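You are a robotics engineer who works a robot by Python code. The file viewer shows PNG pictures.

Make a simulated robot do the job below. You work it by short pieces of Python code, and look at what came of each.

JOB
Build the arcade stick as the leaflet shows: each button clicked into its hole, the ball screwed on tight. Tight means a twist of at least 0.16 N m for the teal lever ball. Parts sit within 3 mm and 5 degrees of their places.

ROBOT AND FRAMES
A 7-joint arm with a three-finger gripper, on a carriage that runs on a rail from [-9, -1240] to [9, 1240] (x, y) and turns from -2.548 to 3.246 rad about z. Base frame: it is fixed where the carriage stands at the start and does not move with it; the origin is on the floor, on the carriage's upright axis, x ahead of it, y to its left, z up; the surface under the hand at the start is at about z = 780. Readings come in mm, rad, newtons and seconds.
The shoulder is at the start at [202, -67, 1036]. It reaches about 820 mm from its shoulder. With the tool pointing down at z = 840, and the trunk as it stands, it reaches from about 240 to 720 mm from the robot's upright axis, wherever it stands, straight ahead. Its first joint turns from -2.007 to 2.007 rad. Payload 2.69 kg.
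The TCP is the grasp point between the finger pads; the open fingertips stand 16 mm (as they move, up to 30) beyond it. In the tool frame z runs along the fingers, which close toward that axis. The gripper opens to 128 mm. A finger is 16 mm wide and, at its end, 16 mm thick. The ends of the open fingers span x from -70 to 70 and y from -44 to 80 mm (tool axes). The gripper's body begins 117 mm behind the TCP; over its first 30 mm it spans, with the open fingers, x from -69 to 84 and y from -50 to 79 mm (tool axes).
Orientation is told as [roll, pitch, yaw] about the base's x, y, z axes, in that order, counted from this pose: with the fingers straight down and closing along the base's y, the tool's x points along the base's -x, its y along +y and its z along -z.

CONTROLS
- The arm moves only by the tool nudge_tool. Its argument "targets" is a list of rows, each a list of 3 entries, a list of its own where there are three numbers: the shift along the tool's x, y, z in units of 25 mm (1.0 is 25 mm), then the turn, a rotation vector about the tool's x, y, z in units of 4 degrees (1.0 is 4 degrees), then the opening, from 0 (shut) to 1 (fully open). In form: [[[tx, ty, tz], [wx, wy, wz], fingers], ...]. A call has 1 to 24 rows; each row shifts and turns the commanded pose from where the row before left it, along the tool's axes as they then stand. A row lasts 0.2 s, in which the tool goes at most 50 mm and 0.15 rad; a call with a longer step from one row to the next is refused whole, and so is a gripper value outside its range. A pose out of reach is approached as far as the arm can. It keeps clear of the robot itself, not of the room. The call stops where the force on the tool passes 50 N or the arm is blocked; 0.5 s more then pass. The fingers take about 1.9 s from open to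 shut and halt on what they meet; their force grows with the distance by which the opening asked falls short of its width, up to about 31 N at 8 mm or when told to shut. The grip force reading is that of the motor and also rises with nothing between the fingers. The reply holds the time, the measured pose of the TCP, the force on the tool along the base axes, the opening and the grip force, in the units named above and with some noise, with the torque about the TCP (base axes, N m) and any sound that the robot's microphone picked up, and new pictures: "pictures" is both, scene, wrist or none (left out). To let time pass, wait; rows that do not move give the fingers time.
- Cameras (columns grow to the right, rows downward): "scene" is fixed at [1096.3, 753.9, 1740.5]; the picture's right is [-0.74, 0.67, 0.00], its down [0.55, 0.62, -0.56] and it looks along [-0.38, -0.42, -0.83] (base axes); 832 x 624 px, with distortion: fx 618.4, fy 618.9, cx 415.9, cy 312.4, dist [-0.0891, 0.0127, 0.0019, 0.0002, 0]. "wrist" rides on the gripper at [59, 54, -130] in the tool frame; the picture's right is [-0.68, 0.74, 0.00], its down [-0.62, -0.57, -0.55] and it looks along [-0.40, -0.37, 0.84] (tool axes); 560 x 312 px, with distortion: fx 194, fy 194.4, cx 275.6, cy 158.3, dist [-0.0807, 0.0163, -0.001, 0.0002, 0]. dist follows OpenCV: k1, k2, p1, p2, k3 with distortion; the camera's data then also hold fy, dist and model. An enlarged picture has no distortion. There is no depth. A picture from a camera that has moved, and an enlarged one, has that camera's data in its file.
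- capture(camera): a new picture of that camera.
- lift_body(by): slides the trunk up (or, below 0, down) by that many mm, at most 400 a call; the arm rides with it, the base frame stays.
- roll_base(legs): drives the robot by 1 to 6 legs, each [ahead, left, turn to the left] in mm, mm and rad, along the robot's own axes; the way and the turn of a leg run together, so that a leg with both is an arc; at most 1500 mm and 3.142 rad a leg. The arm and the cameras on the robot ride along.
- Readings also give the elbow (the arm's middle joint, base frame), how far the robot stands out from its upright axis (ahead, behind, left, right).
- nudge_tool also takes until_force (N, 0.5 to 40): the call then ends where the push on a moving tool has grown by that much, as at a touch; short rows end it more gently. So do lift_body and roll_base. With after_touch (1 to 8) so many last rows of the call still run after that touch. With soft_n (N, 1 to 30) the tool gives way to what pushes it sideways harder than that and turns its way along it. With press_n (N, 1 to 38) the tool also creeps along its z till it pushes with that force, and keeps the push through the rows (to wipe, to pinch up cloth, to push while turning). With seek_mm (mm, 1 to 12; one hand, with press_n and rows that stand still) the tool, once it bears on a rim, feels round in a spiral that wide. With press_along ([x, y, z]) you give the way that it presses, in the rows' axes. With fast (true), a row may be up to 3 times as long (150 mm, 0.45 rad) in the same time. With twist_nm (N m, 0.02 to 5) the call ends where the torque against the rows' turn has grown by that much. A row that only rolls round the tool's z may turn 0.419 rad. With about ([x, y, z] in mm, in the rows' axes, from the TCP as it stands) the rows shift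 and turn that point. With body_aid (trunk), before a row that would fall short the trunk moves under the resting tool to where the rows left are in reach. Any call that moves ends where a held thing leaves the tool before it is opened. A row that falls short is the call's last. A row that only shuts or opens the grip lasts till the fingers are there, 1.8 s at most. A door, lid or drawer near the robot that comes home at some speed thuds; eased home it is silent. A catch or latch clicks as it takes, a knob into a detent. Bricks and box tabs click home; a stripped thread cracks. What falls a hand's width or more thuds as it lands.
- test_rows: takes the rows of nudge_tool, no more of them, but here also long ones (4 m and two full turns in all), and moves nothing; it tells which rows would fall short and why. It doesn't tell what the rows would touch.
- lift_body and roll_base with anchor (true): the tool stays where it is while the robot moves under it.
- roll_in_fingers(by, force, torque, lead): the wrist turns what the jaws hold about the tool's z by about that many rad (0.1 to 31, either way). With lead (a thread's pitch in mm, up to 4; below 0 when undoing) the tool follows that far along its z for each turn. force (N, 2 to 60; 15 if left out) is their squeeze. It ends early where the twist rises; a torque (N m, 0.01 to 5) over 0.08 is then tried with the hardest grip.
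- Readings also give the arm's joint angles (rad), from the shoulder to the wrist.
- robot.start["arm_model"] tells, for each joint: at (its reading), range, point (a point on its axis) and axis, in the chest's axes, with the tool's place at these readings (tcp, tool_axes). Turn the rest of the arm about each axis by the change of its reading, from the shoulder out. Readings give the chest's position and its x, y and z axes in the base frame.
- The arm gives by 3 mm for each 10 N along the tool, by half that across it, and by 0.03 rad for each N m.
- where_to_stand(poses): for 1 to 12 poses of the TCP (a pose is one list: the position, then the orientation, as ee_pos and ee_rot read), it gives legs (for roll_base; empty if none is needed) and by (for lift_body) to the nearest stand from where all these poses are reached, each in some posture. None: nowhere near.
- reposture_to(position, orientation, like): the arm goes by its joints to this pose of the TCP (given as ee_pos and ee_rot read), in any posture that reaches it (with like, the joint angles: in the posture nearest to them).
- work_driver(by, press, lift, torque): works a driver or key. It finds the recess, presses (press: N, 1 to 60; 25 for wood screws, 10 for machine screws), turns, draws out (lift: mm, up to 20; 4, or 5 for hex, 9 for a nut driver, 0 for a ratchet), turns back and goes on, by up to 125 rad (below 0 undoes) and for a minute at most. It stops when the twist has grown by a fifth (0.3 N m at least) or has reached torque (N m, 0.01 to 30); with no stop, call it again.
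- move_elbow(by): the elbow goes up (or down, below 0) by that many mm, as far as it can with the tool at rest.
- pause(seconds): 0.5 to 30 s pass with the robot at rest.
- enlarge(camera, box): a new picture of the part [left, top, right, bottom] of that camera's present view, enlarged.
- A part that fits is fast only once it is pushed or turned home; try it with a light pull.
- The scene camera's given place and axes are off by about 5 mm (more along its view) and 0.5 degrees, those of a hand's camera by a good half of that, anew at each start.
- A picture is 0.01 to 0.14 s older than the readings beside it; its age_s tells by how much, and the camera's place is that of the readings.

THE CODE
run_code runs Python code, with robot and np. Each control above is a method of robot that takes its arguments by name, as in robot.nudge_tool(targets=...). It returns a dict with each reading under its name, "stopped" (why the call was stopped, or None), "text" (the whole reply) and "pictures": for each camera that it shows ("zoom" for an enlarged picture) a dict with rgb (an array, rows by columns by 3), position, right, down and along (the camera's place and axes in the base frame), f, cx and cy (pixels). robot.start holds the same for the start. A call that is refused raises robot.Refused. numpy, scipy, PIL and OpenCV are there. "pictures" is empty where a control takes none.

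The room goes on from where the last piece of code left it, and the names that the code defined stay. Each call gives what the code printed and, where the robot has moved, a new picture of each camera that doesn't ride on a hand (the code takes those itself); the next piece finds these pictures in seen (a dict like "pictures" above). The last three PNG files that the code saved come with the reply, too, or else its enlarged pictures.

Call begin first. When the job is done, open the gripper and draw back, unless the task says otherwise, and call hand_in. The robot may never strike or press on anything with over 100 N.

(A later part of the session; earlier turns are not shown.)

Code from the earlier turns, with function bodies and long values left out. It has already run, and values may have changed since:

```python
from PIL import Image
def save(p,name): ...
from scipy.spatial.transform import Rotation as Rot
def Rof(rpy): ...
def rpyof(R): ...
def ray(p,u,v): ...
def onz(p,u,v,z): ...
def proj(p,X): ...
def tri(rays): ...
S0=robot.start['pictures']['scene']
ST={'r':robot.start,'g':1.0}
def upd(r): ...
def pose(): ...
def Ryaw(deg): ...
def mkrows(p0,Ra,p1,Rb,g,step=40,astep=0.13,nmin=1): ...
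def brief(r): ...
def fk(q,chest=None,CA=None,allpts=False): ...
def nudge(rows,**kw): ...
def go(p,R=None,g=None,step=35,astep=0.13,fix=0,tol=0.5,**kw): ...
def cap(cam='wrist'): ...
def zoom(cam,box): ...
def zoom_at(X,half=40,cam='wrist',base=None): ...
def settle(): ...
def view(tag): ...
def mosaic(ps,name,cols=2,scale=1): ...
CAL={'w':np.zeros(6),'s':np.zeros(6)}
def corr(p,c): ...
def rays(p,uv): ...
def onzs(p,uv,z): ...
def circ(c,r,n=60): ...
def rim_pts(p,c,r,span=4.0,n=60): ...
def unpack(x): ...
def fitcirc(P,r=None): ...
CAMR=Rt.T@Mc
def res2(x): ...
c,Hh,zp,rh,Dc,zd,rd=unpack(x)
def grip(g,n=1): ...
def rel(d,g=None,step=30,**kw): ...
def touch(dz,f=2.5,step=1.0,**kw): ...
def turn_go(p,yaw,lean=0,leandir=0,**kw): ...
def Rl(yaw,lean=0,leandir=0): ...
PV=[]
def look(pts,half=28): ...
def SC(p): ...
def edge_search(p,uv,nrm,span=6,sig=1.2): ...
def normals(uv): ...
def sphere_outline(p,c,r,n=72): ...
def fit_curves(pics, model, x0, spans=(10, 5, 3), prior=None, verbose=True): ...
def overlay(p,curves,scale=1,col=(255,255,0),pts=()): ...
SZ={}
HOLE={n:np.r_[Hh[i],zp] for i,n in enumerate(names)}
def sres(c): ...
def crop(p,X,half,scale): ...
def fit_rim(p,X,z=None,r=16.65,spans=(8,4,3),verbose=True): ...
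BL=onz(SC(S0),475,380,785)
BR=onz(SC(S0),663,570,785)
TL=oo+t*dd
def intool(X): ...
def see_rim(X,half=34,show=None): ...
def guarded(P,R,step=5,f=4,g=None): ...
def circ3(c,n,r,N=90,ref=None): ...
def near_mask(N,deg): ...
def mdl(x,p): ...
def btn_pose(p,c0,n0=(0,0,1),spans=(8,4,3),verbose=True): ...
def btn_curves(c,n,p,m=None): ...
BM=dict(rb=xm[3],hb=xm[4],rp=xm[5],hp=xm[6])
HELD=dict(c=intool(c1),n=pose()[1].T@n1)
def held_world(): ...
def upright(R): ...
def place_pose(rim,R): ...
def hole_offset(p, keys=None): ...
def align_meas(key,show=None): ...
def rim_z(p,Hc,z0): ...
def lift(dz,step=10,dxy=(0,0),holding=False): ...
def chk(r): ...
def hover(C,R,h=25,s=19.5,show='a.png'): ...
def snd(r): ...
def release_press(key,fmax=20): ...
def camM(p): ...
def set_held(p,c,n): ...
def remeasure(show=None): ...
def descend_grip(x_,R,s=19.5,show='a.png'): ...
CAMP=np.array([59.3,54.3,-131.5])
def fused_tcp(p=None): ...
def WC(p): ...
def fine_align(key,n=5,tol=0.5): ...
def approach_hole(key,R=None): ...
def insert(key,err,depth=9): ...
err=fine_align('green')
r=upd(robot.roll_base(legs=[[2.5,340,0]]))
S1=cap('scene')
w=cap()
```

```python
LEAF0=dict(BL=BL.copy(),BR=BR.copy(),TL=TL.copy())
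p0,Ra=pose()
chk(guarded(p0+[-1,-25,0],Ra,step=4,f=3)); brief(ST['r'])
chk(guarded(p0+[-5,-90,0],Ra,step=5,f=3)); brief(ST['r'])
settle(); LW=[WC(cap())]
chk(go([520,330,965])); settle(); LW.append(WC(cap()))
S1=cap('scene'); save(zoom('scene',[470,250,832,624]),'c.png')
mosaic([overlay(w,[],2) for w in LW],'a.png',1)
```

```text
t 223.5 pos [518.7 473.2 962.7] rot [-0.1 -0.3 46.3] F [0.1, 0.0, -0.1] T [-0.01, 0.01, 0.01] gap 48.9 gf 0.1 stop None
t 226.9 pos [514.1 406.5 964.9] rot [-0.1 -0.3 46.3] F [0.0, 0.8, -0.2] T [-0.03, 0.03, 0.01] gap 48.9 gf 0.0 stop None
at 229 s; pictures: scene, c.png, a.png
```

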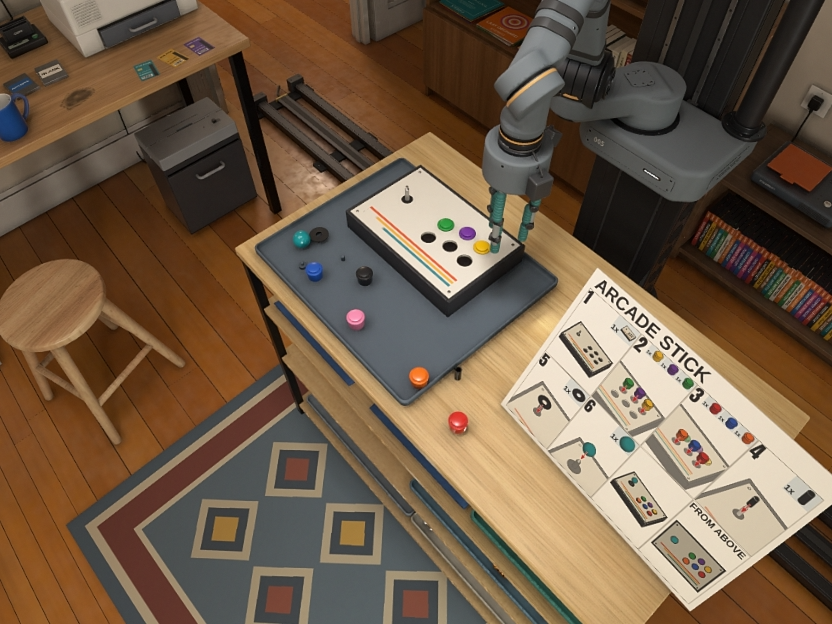

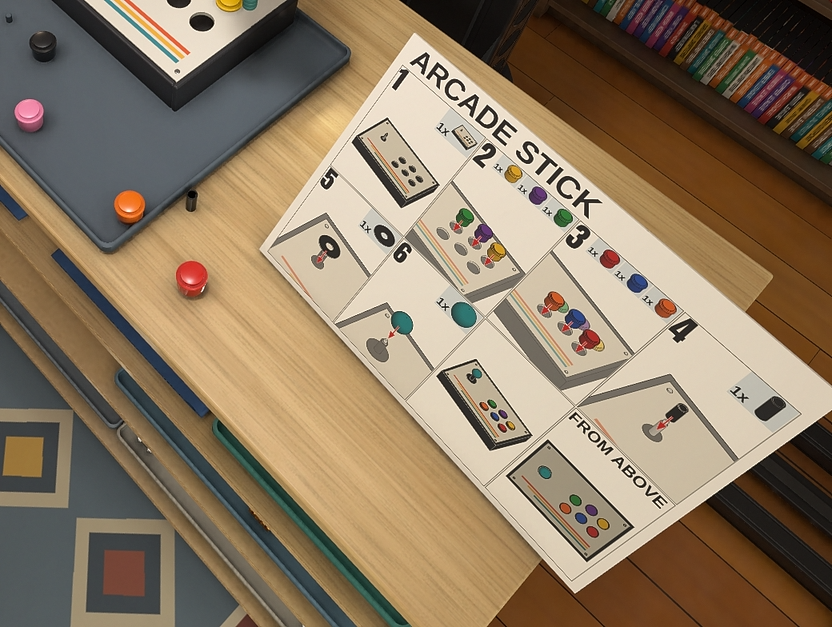

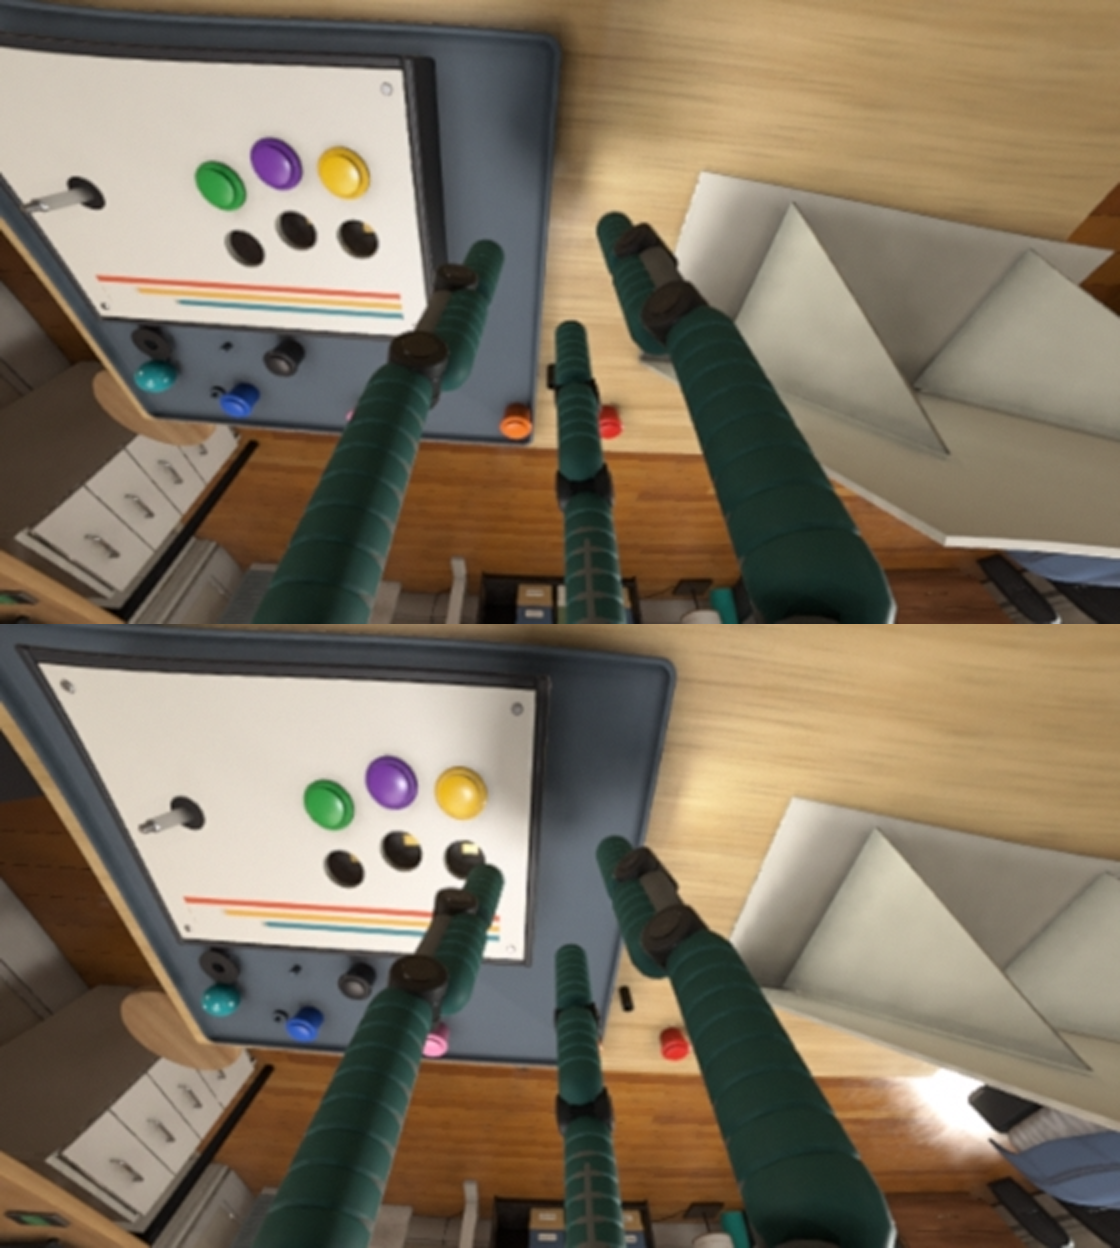

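```python
a,b=LW
def T2(u1,u2): return tri([ray(a,u1[0]/2,u1[1]/2),ray(b,u2[0]/2,(u2[1]-624)/2)])
print('base back-left',T2((703,172),(793,798)))
print('gusset foot',T2((794,204),(875,829)))
print('gusset apex',T2((948,454),(1089,1070)))
print('gusset2 foot',T2((1031,250),(1108,874)))
print('TL',tri([ray(a,945/2,542/2),ray(SC(S1),598,270)]))
print('gusset foot on table',onz(a,397,102,787),onz(b,875/2,(829-624)/2,787),'front',onz(b,786/2,(988-624)/2,787))
def leaf_pts(BL,BR,TL):
    u=np.linspace(0,1,22)[:,None,None];v=np.linspace(0,1,18)[None,:,None]
    return (BL+u*(BR-BL)+v*(TL-BL)).reshape(-1,3)
LEAF=dict(BL=onz(SC(S1),502,404,785),BR=onz(SC(S1),689,610,785),TL=onz(SC(S1),598,270,1050))
LP=leaf_pts(**LEAF)
def segd(P,a,b):
    t=np.clip((P-a)@(b-a)/((b-a)@(b-a)+1e-9),0,1); return np.linalg.norm(P-a-np.outer(t,b-a),axis=1).min()
def clearance(shift=(0,0,0)):
    pts=[x+np.array(shift) for x in fk(ST['r']['joint angles'],allpts=True)]; p,R=pose(); p=p+np.array(shift)
    segs={'upper':(pts[2],pts[3],60),'fore':(pts[3],pts[5],55),'wrist':(pts[5],p-R[:,2]*150,60),'body':(p-R[:,2]*175,p-R[:,2]*150,85),'cam':(p+R@[59,54,-130],p+R@[65,60,-155],28),'fing':(p-R[:,2]*110,p+R[:,2]*20,ST['r']['finger_gap']/2+25)}
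    return {k:round(segd(LP,a,b)-r) for k,(a,b,r) in segs.items()}
print(clearance())
```

```text
base back-left (array([495.52, 524.59, 780.54]), [0.3866502683541479, 0.38665026835409894])
gusset foot (array([514.44, 611.07, 778.47]), [0.15394639614835978, 0.15394639614837394])
gusset apex (array([572.32, 602.62, 987.04]), [0.05594661860638843, 0.05594661860648269])
gusset2 foot (array([531.2 , 843.13, 795.63]), [0.9541660291139152, 0.9541660291136691])
TL (array([ 536.85,  522.12, 1045.91]), [0.9415265392216753, 0.9415265392216806])
gusset foot on table [512.11 605.35 787.  ] [512.58 603.43 787.  ] front [687.24 592.92 787.  ]
{'upper': 370, 'fore': 220, 'wrist': 146, 'body': 121, 'cam': 200, 'fing': 146}
at 229 s; pictures: none, as the robot has not moved
```

```python
chk(turn_go([600,230,960],38))
cl=clearance((0,125,0)); print(cl); assert min(cl.values())>60
r=upd(robot.roll_base(legs=[[0.7,100,-0.008]])); brief(r); print(r['robot x, y, heading'],clearance())
C=np.array([765.8,484.3,806.5])
for lean in (6,7,8,9):
    R=Rl(38,lean,7); p0,Ra=pose(); P=C-19.5*R[:,2]
    rows=mkrows(p0,Ra,[720,420,900],R,0.38,100)+mkrows(np.array([720,420,900.]),R,P+[0,0,45],R,0.38,50)+mkrows(P+[0,0,45],R,P,R,0.38,50)
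    print(lean,robot.test_rows(targets=rows)['text'])
```

```text
{'upper': 271, 'fore': 204, 'wrist': 127, 'body': 102, 'cam': 139, 'fing': 112}
t 231.9 pos [600.3 325.5 957.5] rot [-0.1  0.1 37.7] F [0.3, -1.1, 0.1] T [0.01, -0.04, -0.01] gap 48.9 gf 0.0 stop None
[1.3, 391.6, -0.0] {'upper': 289, 'fore': 225, 'wrist': 155, 'body': 130, 'cam': 168, 'fing': 142}
6 every row is in reach
7 every row is in reach
8 every row is in reach
9 every row is in reach
at 232 s; pictures: scene
```

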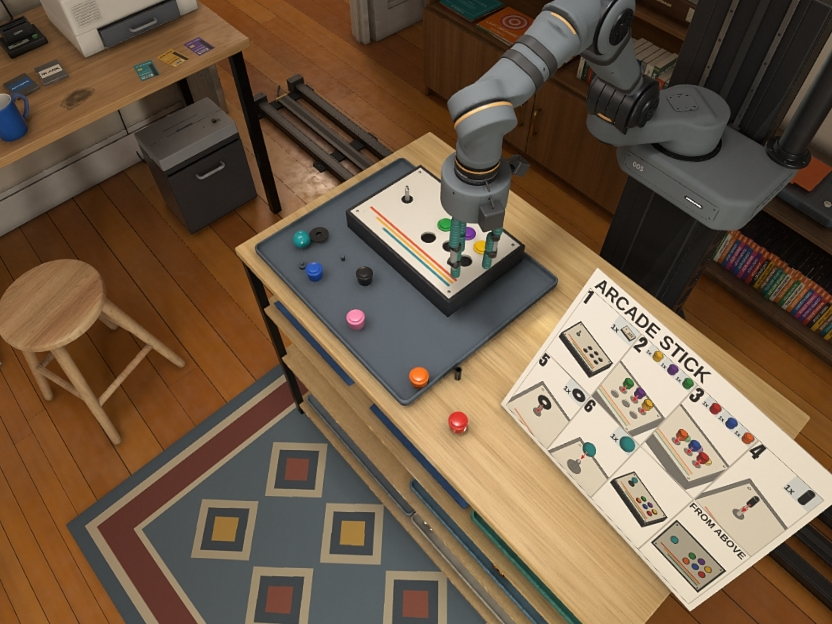

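```python
def safe_go(P,R,minc=35,seg=50,**kw):
    p0,Ra=pose(); P=np.array(P,float); n=int(max(1,np.ceil(np.linalg.norm(P-p0)/seg))); rv=Rot.from_matrix(R@Ra.T).as_rotvec()
    for k in range(1,n+1):
        chk(go(p0+(P-p0)*k/n,Rot.from_rotvec(rv*k/n).as_matrix()@Ra,**kw)); cl=clearance()
        if min(cl.values())<minc: raise RuntimeError(str(cl))
    print(pose()[0],cl); return ST['r']
R=Rl(38,7.5,7); ST['lean']=(7.5,7); P=C-19.5*R[:,2]
safe_go([720,370,910],R,seg=80); safe_go([755,440,885],R); safe_go(P+[0,0,50],R,seg=30)
chk(go(P+[0,0,25],R,step=10)); brief(ST['r']); print(clearance(),ST['r']['joint angles'],ST['r']['elbow'])
x_,z=see_rim(C,show='a.png'); print(x_,intool(x_))
x3=fit_curves([z],lambda x,p:btn_curves(x[:3],[0,0,1],p),x_,(6,3))
```

```text
[718.8 370.8 910.9] {'upper': 194, 'fore': 170, 'wrist': 150, 'body': 125, 'cam': 131, 'fing': 116}
[756.  440.  885.5] {'upper': 113, 'fore': 103, 'wrist': 125, 'body': 100, 'cam': 85, 'fing': 78}
[763.4 483.7 876. ] {'upper': 65, 'fore': 60, 'wrist': 112, 'body': 87, 'cam': 63, 'fing': 62}
t 237.7 pos [762.6 484.4 850.3] rot [-3.4 -6.5 38.3] F [-1.0, -0.6, 0.2] T [0.01, 0.02, 0.02] gap 48.9 gf 0.1 stop None
{'upper': 63, 'fore': 54, 'wrist': 100, 'body': 75, 'cam': 52, 'fing': 49} [0.014, -0.187, 1.208, 0.496, -0.459, 1.562, -0.951] [497.4, 438.0, 1123.9]
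fit [765.99 484.19] n 90 med px 1.05
[765.99 484.19 806.5 ] [ 2.17  0.49 44.07]
fit [767.28 484.29 804.82] n 184 med px 0.78
at 238 s; pictures: scene, a.png
```

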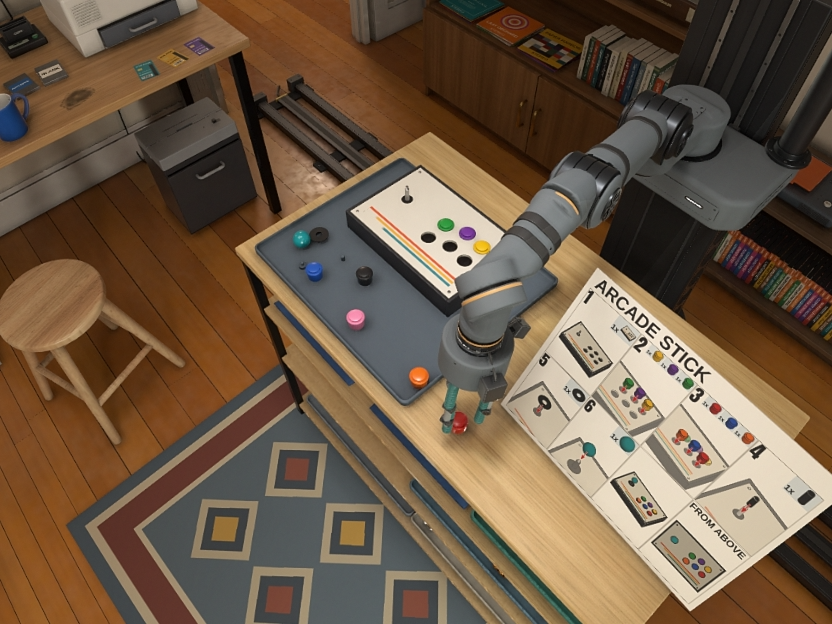

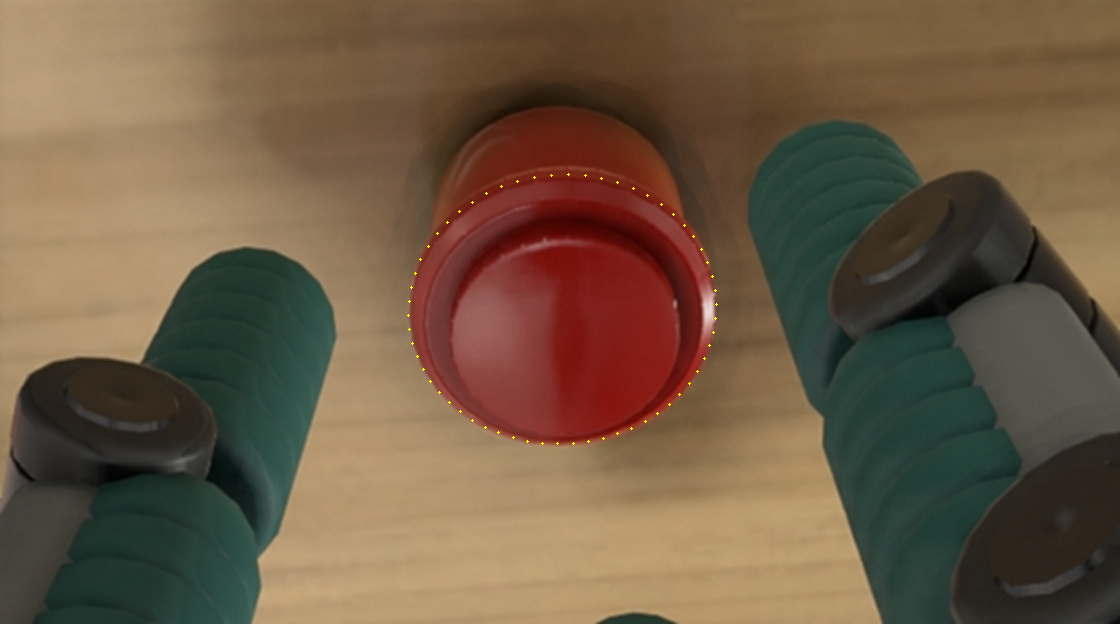

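```python
descend_grip(np.array([766.3,484.2,806.0]),R,s=19.0); print(clearance())
lift(6,step=2,holding=True); z,c,n=remeasure()
lift(25,step=8,dxy=(-5,-5),holding=True); z,c,n=remeasure(); brief(ST['r'])
Image.fromarray(overlay(z,[a for a,m in btn_curves(c,n,z)],2)).save('b.png')
```

```text
t 240.1 pos [765.9 484.3 825.7] rot [-4.  -6.5 38.3] F [0.9, -0.5, -0.2] T [0.0, 0.05, -0.02] gap 48.9 gf 0.0 stop None
fit [766.94 483.86] n 90 med px 0.85
rim in tool [ 1.63  0.72 19.24]
t 242.7 pos [766.1 484.  825.3] rot [-4.  -6.5 38.3] F [0.4, 0.5, 0.3] T [-0.02, -0.01, 0.0] gap 32.8 gf 17.8 stop None
rim [768.56 484.74 804.91] tilt deg [-3.46  0.28] in tool [-0.05  0.49 20.55] axis in tool deg [3.98 1.64]
{'upper': 55, 'fore': 43, 'wrist': 90, 'body': 65, 'cam': 42, 'fing': 51}
rim [767.57 486.09 812.23] tilt deg [-3.65  0.05] in tool [-0.37  0.73 19.03] axis in tool deg [3.68 1.7 ]
rim [763.15 481.37 836.62] tilt deg [-3.89  0.63] in tool [-0.16 -0.02 18.97] axis in tool deg [3.86 1.1 ]
t 246.0 pos [760.5 481.  855.4] rot [-4.  -6.5 38.2] F [0.1, 0.0, 0.0] T [-0.01, -0.02, -0.05] gap 32.8 gf 18.3 stop None
at 246 s; pictures: scene, a.png, b.png
```

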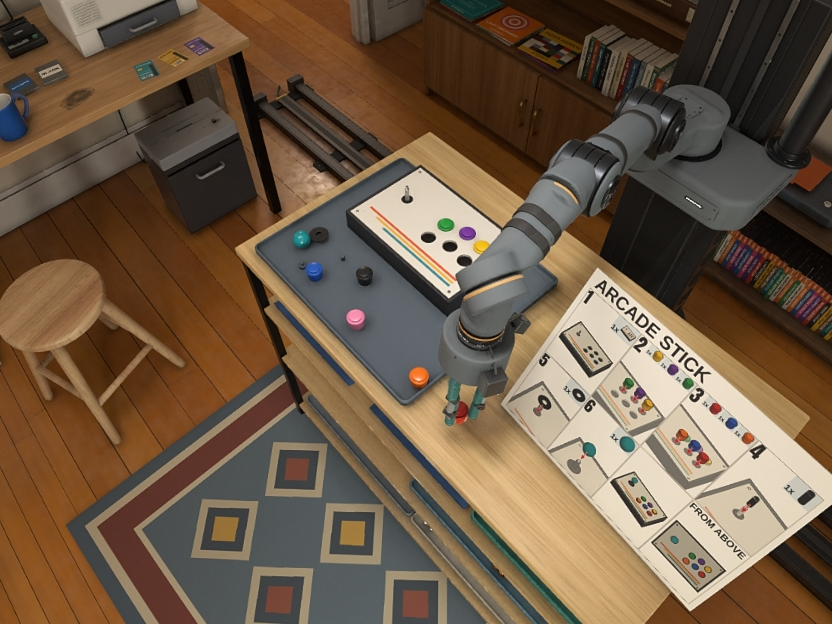

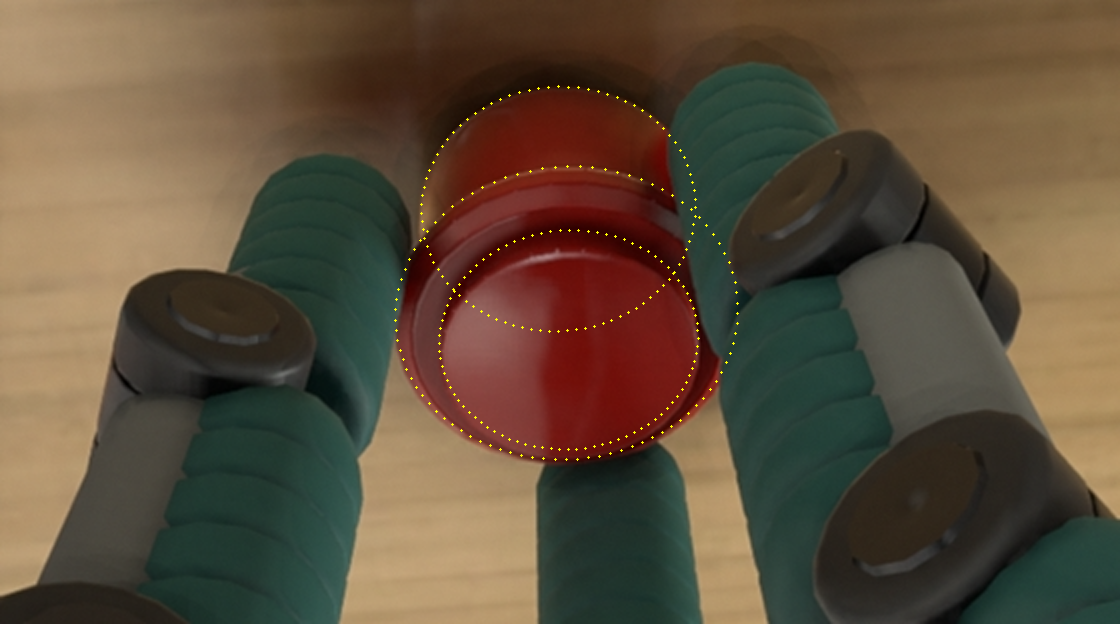

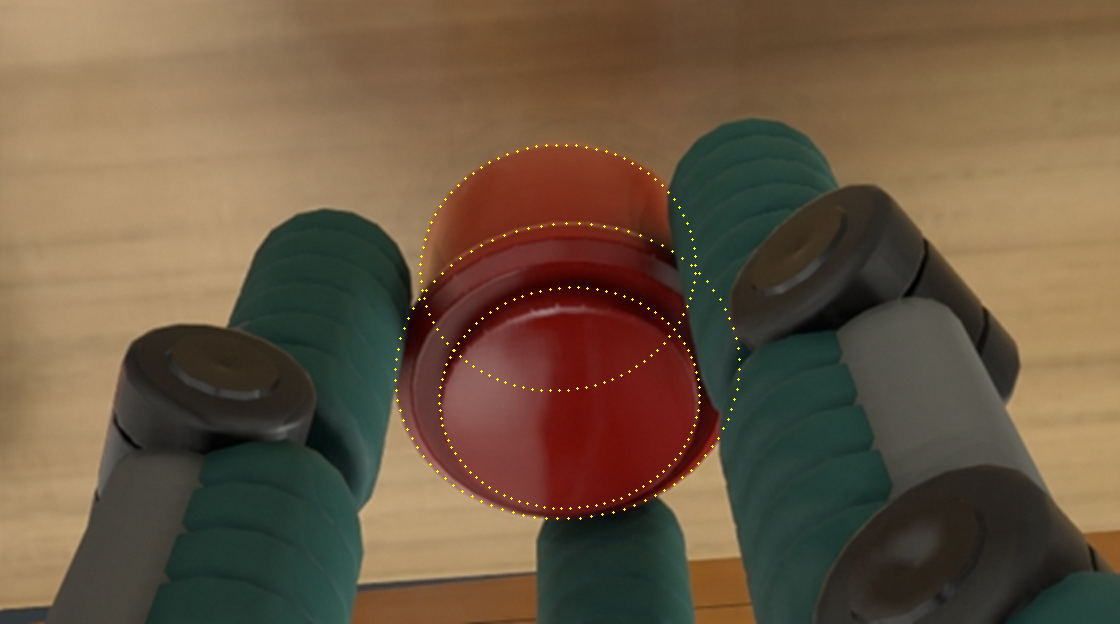

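```python
R=pose()[1]
safe_go([735,410,900],R,seg=40); safe_go([640,300,925],R,seg=80)
chk(go([560,260,925],R))
settle(); w=WC(cap()); M=camM(w); c=w['position']+M@HELD['cc']; z=WC(zoom_at(c-[0,0,10],26,base=w))
cands=[]
for off in (-1,0,1):
    xx=fit_curves([z],lambda x,p:btn_curves(x[:3],[0,0,1],p),c+[off,0,0],(6,4,3)); cands.append(xx)
cu=cands[1]; c2,n2=btn_pose(z,cu,spans=(3,2.5))
s=SC(zoom_at(c,52,'scene',base=S0))
mosaic([overlay(z,[a for a,m in btn_curves(cu,[0,0,1],z)],2),overlay(z,[],2)],'a.png',1)
Image.fromarray(overlay(crop(s,c,90,4),[a for a,m in btn_curves(cu,[0,0,1],s)],1,(0,255,255))).save('b.png')
```

```text
[733.  408.5 902.9] {'upper': 161, 'fore': 141, 'wrist': 131, 'body': 106, 'cam': 101, 'fing': 98}
[639.5 301.6 926. ] {'upper': 296, 'fore': 226, 'wrist': 178, 'body': 153, 'cam': 189, 'fing': 173}
fit [561.39 257.93 908.13] n 146 med px 1.1
fit [563.79 257.87 905.98] n 170 med px 0.5
fit [563.79 257.87 905.98] n 170 med px 0.5
rim [563.82 257.87 905.91] tilt deg [-0.35  0.12] in tool [-0.89 -0.77 19.71] axis in tool deg [6.2  3.56]
at 252 s; pictures: scene, a.png, b.png
```

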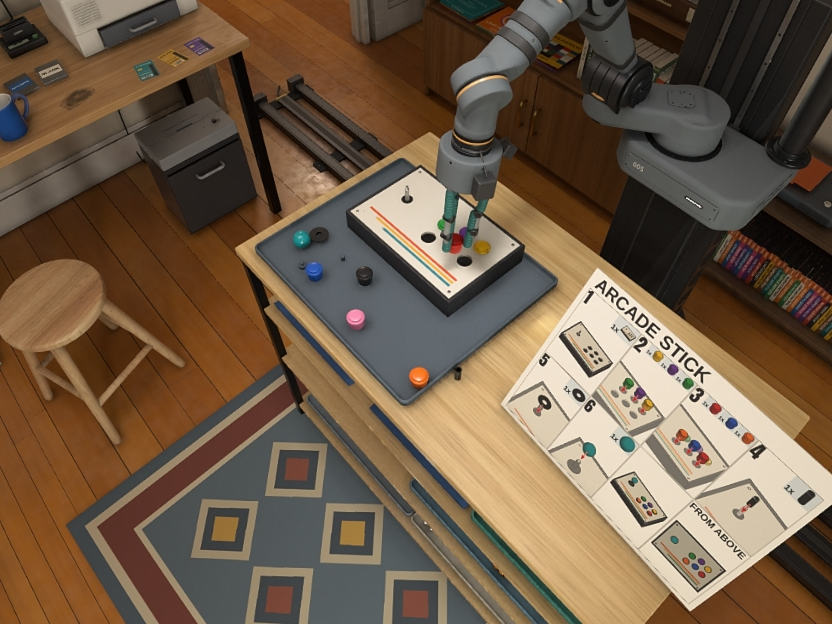

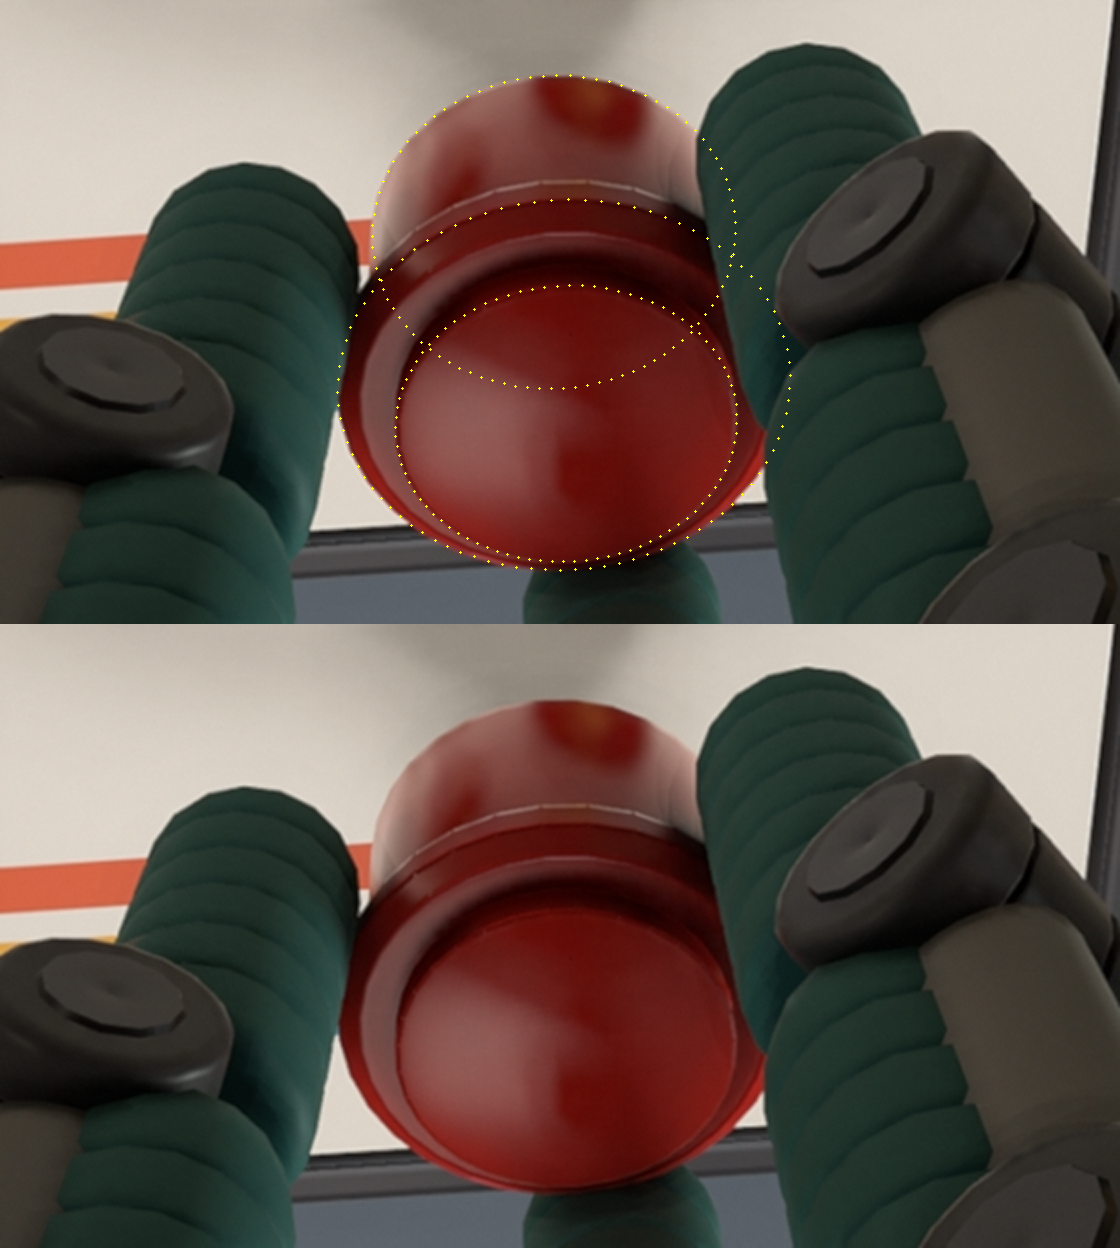

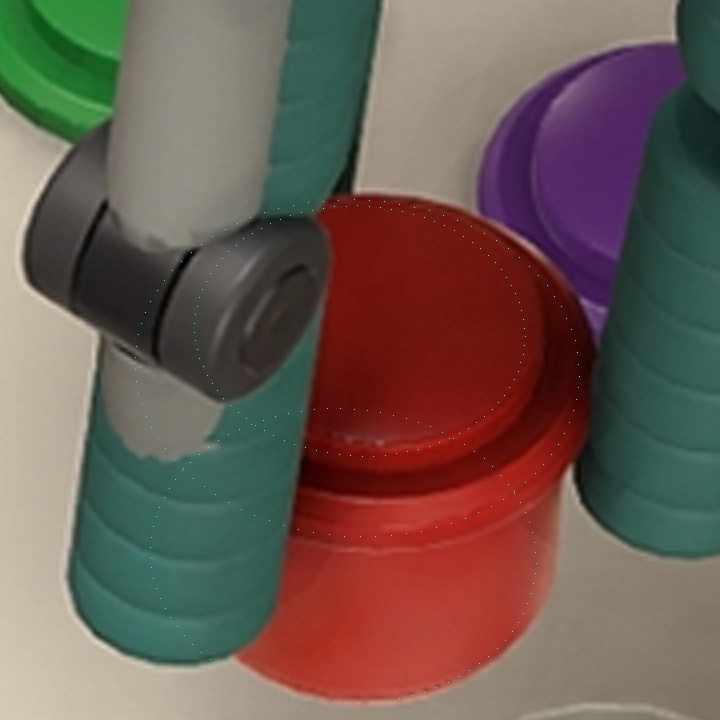

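```python
set_held(z,c2,n2)
err=approach_hole('red')
assert np.hypot(*err[:2])<1.3
r=insert('red',err,depth=7)
```

```text
t 253.3 pos [541.6 270.8 912. ] rot [-3.9 -6.3 38.7] F [0.3, 0.2, -0.6] T [0.01, -0.01, 0.02] gap 32.2 gf 17.9 stop None
rim [544.39 270.57 893.7 ] tilt deg [ 0.14 -0.08] in tool [ 0.06 -0.74 18.6 ] axis in tool deg [6.35 4.02]
panel offset [ 0.06 -0.06  0.  ] pts 61 foot - hole [ 0.6   1.61 30.21]
rim [544.34 269.53 867.09] tilt deg [ 0.24 -0.2 ] in tool [-0.39  0.52 18.47] axis in tool deg [6.35 4.17]
panel offset [-0.35 -0.24  0.  ] pts 38 foot - hole [0.92 0.79 3.6 ]
rim [544.24 268.46 866.56] tilt deg [ 0.17 -0.04] in tool [-0.27 -0.39 19.45] axis in tool deg [6.4  4.01]
panel offset [-0.02 -0.46  0.  ] pts 35 foot - hole [ 0.52 -0.12  3.08]
rim [544.27 268.5  866.57] tilt deg [ 0.22 -0.04] in tool [-0.26 -0.46 19.45] axis in tool deg [6.43 4.04]
panel offset [ 0.01 -0.47  0.  ] pts 35 foot - hole [ 0.5  -0.06  3.09]
t 257.8 pos [541.3 268.4 885.8] rot [-3.9 -6.3 38.7] F [0.5, 1.4, -0.3] T [0.01, 0.02, -0.01] gap 32.2 gf 17.3 stop None
t 260.7 pos [540.6 268.9 877.4] rot [-3.9 -6.5 38.6] F [2.1, -0.6, 0.0] T [0.03, -0.06, 0.03] gap 32.2 gf 17.4 stop None
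at 261 s; pictures: scene, a.png, b.png
```

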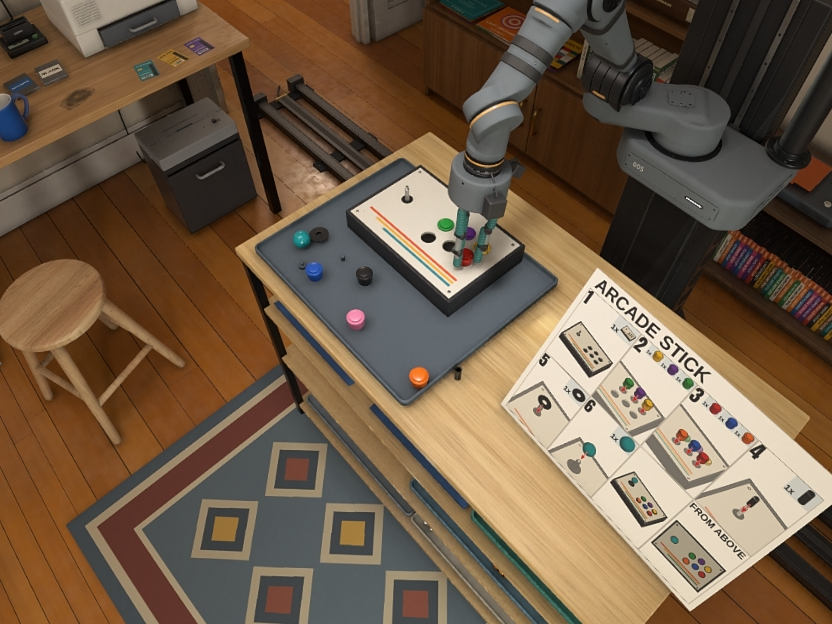

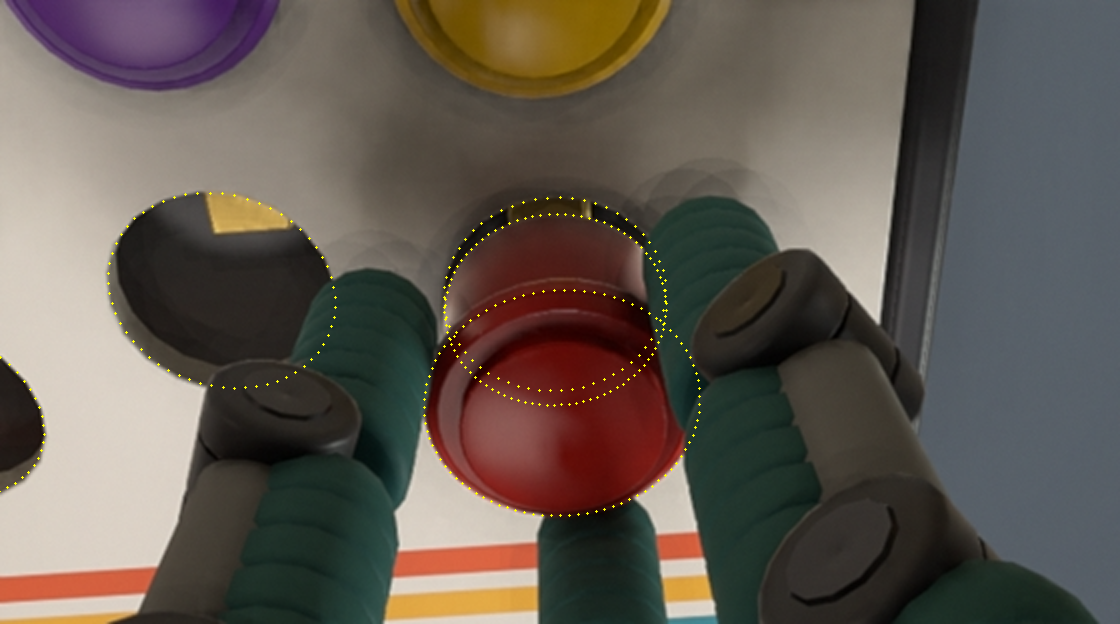

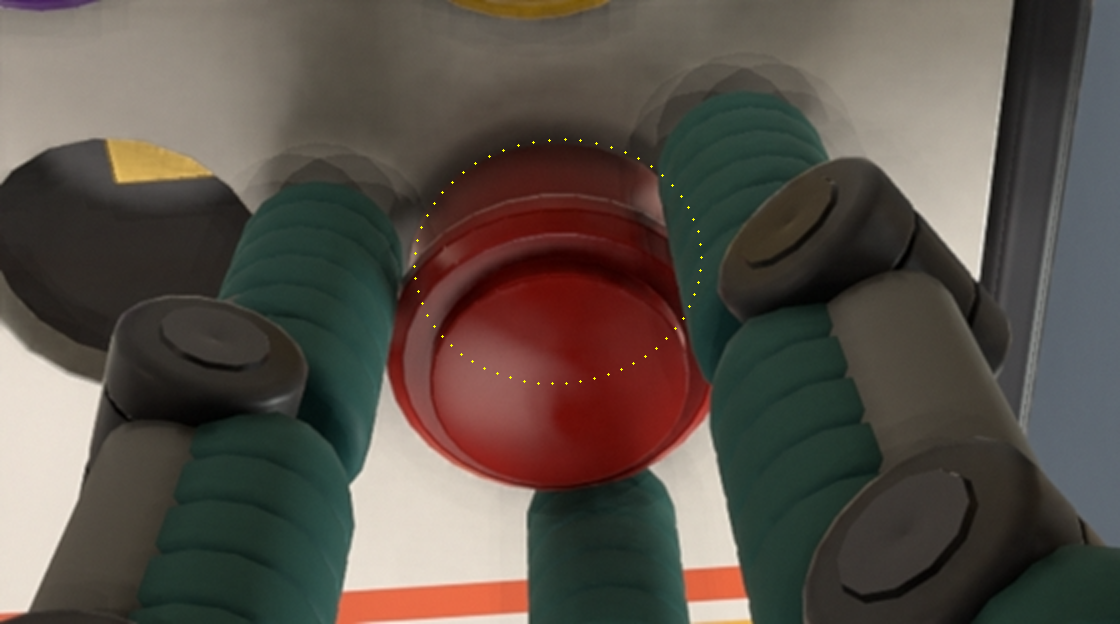

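```python
ST['yaw']=38
release_press('red')
chk(go([580,290,965],g=0.38)); settle()
z=WC(zoom_at(HOLE['red'],45,base=WC(cap()))); save(z,'a.png')
```

```text
t 264.2 pos [545.3 268.9 882.5] rot [ 0.1  0.3 38. ] F [-0.6, -0.1, 0.2] T [0.02, 0.02, 0.01] gap 4.7 gf 0.1 stop None
t 267.2 pos [544.6 269.4 874.3] rot [-0.1  0.2 38. ] F [-0.3, -0.3, 0.8] T [-0.08, -0.01, -0.02] gap 4.7 gf 0.1 stop stopped in row 12: the force on the tool changed by as much as was asked; the commanded pose now lies on the row's line, as far along as the tool got
>> heard : snap
t 270.2 pos [544.4 269.3 873.8] rot [-0.2 -0.1 38.1] F [-1.1, 0.3, 13.9] T [-0.01, 0.04, -0.01] gap 2.7 gf 0.5 stop None
t 272.5 pos [545.8 269.2 920.5] rot [ 0.1  0.1 38.1] F [0.1, -0.2, 0.7] T [0.03, -0.02, 0.02] gap 4.8 gf 0.0 stop None
at 274 s; pictures: scene, a.png
```

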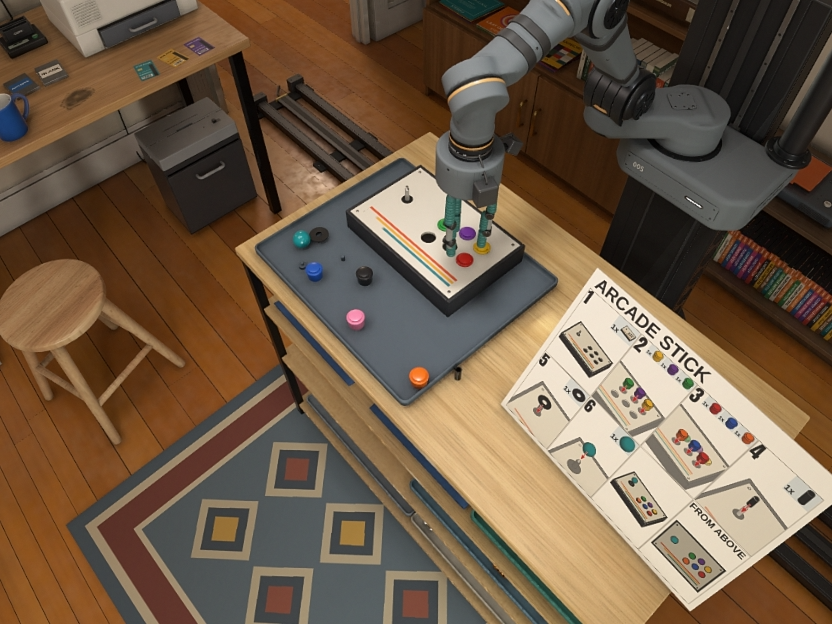

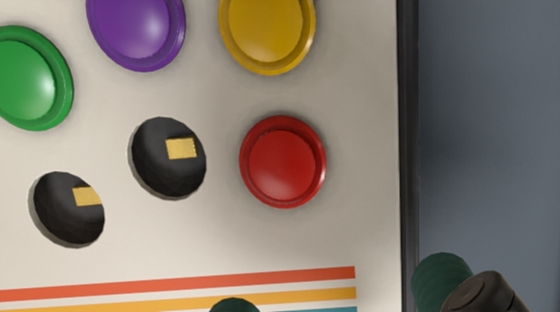

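```python
print('peg top',tri([ray(SC(SZ['ball']),448,511),ray(WC(PV[0]['ball']),499,180)]))
r=upd(robot.roll_base(legs=[[-2.2,-305,0]])); brief(r); print(r['robot x, y, heading'])
C=np.array([756.1,74.4,813.7]); R=Rl(-11,6,0)
chk(turn_go([700,60,925],-11,6,0))
x_,z=hover(C,R); print(ST['r']['joint angles'])
x3=fit_curves([z],lambda x,p:btn_curves(x[:3],[0,0,1],p),x_,(4,3))
```

```text
peg top (array([760.57,  37.03, 801.45]), [1.1670016129586513, 1.1670016129586906])
t 276.4 pos [576.4 -15.2 966.1] rot [ 0.1  0.  38.1] F [-0.7, 0.3, 0.0] T [0.01, 0.03, -0.01] gap 48.0 gf 0.1 stop None
[0.9, 88.2, -0.001]
t 281.4 pos [752.8  74.5 858.7] rot [  1.2  -5.7 -11.2] F [0.1, 0.6, -0.8] T [-0.01, 0.02, 0.05] gap 48.0 gf 0.1 stop None
fit [756.63  74.17] n 90 med px 0.24
rim [756.63  74.17 813.7 ] in tool [ 0.59 -0.51 45.17]
[0.208, -0.25, 1.134, 0.614, -0.452, 1.534, -0.213]
fit [756.3   74.48 814.4 ] n 184 med px 0.25
at 282 s; pictures: scene, a.png
```

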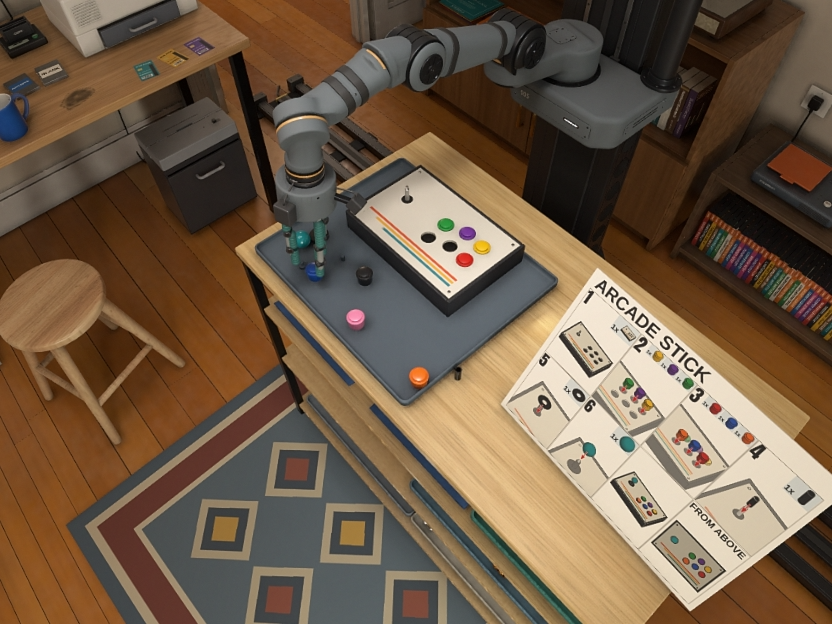

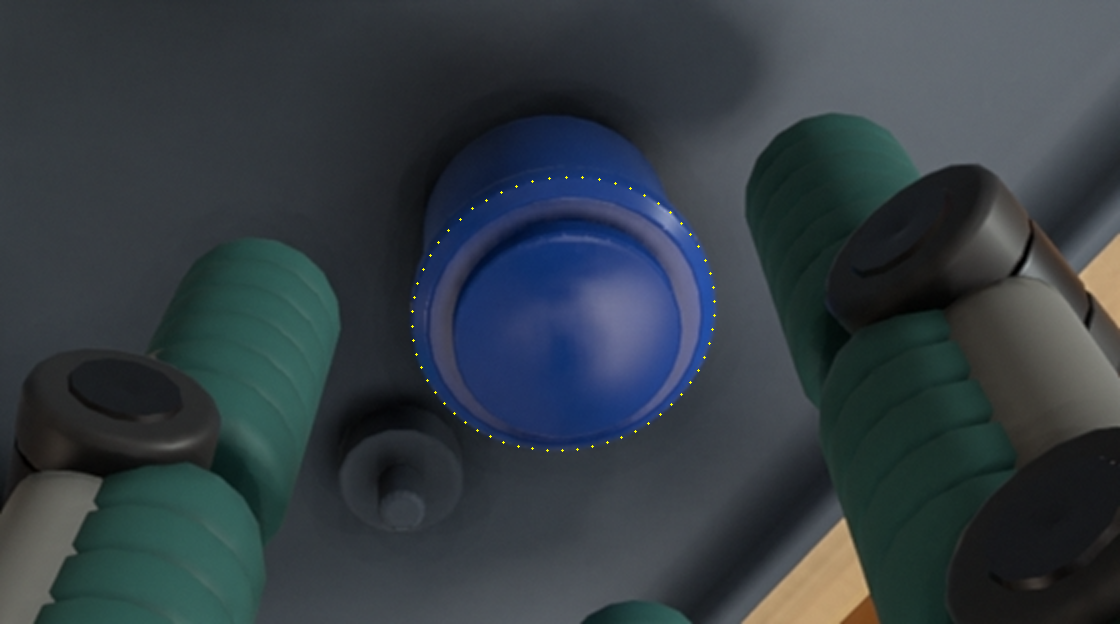

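```python
def descend_grip(x_,R,s=19.5,show='a.png'):
    P=np.array(x_)-s*R[:,2]
    chk(guarded(P,R,step=4)); brief(ST['r'])
    x2,z=see_rim(x_); t=intool(x2); print('rim in tool',t)
    if np.hypot(*t[:2])>2.0:
        e=pose()[1]@np.r_[t[:2],0]; chk(rel([e[0]*.7,e[1]*.7,0])); x2,z=see_rim(x_); print('rim in tool',intool(x2))
    chk(grip(0.31)); chk(grip(0.21)); brief(settle())
    z1=WC(zoom_at(x2,34,base=WC(cap())))
    cu=fit_curves([z1],lambda x,p:btn_curves(x[:3],[0,0,1],p),x2,(9,6,3))
    c1,n1=btn_pose(z1,cu,spans=(3,2.5)); set_held(z1,c1,n1)
    if show: Image.fromarray(overlay(z1,[c for c,m in btn_curves(c1,n1,z1)],2)).save(show)
descend_grip(np.array([756.5,74.3,813.8]),R,s=19.3,show='c.png')
lift(35,step=8,dxy=(-4,0),holding=True); z,c,n=remeasure()
R=pose()[1]
chk(go([690,120,925],R))
R2=Rot.from_euler('z',53,degrees=True).as_matrix()@R; ST['yaw']=42
chk(go([570,215,925],R2))
err=approach_hole('blue')
```

```text
t 283.7 pos [754.4  75.1 834.5] rot [  0.9  -6.1 -10.8] F [-0.2, 0.0, 0.3] T [-0.01, -0.01, 0.0] gap 48.0 gf 0.1 stop None
fit [755.19  73.41] n 77 med px 1.23
rim in tool [ 1.27 -2.   20.55]
fit [755.82  74.77] n 89 med px 1.12
rim in tool [-0.52  1.66 21.51]
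t 287.1 pos [752.7  73.4 835.2] rot [  1.   -6.1 -10.8] F [-0.5, -0.7, -0.3] T [-0.01, 0.01, 0.01] gap 32.3 gf 18.2 stop None
fit [755.76  72.96 814.59] n 180 med px 0.39
rim [755.79  72.95 814.58] tilt deg [0.53 0.09] in tool [-0.92 -0.22 20.83] axis in tool deg [ 6.57 -1.15]
rim [751.41  72.71 848.03] tilt deg [ 0.53 -0.13] in tool [ 0.21 -0.78 21.06] axis in tool deg [ 6.6  -0.94]
t 293.0 pos [538.4 222.5 914.1] rot [ 1.  -6.6 42.1] F [0.3, 0.3, 0.4] T [0.0, 0.05, -0.02] gap 32.3 gf 18.4 stop None
rim [540.25 225.59 893.3 ] tilt deg [-0.23  0.58] in tool [-0.81  0.75 21.15] axis in tool deg [ 6.79 -1.55]
panel offset [-0.4  -0.16  0.  ] pts 41 foot - hole [ 1.41  0.45 29.81]
rim [538.74 226.41 869.41] tilt deg [-0.18  0.21] in tool [-0.57  0.06 21.72] axis in tool deg [ 6.93 -1.81]
panel offset [ 0.16 -0.32  0.  ] pts 23 foot - hole [-0.69  1.57  5.93]
rim [538.16 225.18 869.26] tilt deg [-0.21  0.1 ] in tool [-1.23 -1.21 21.42] axis in tool deg [ 6.83 -1.75]
panel offset [-0.7  -0.03  0.  ] pts 18 foot - hole [-0.4   0.09  5.77]
t 296.5 pos [534.9 223.1 890.4] rot [ 1.5 -6.9 41.9] F [0.0, 0.0, 0.1] T [0.03, -0.01, -0.01] gap 32.3 gf 17.6 stop None
at 297 s; pictures: scene, c.png, a.png
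```

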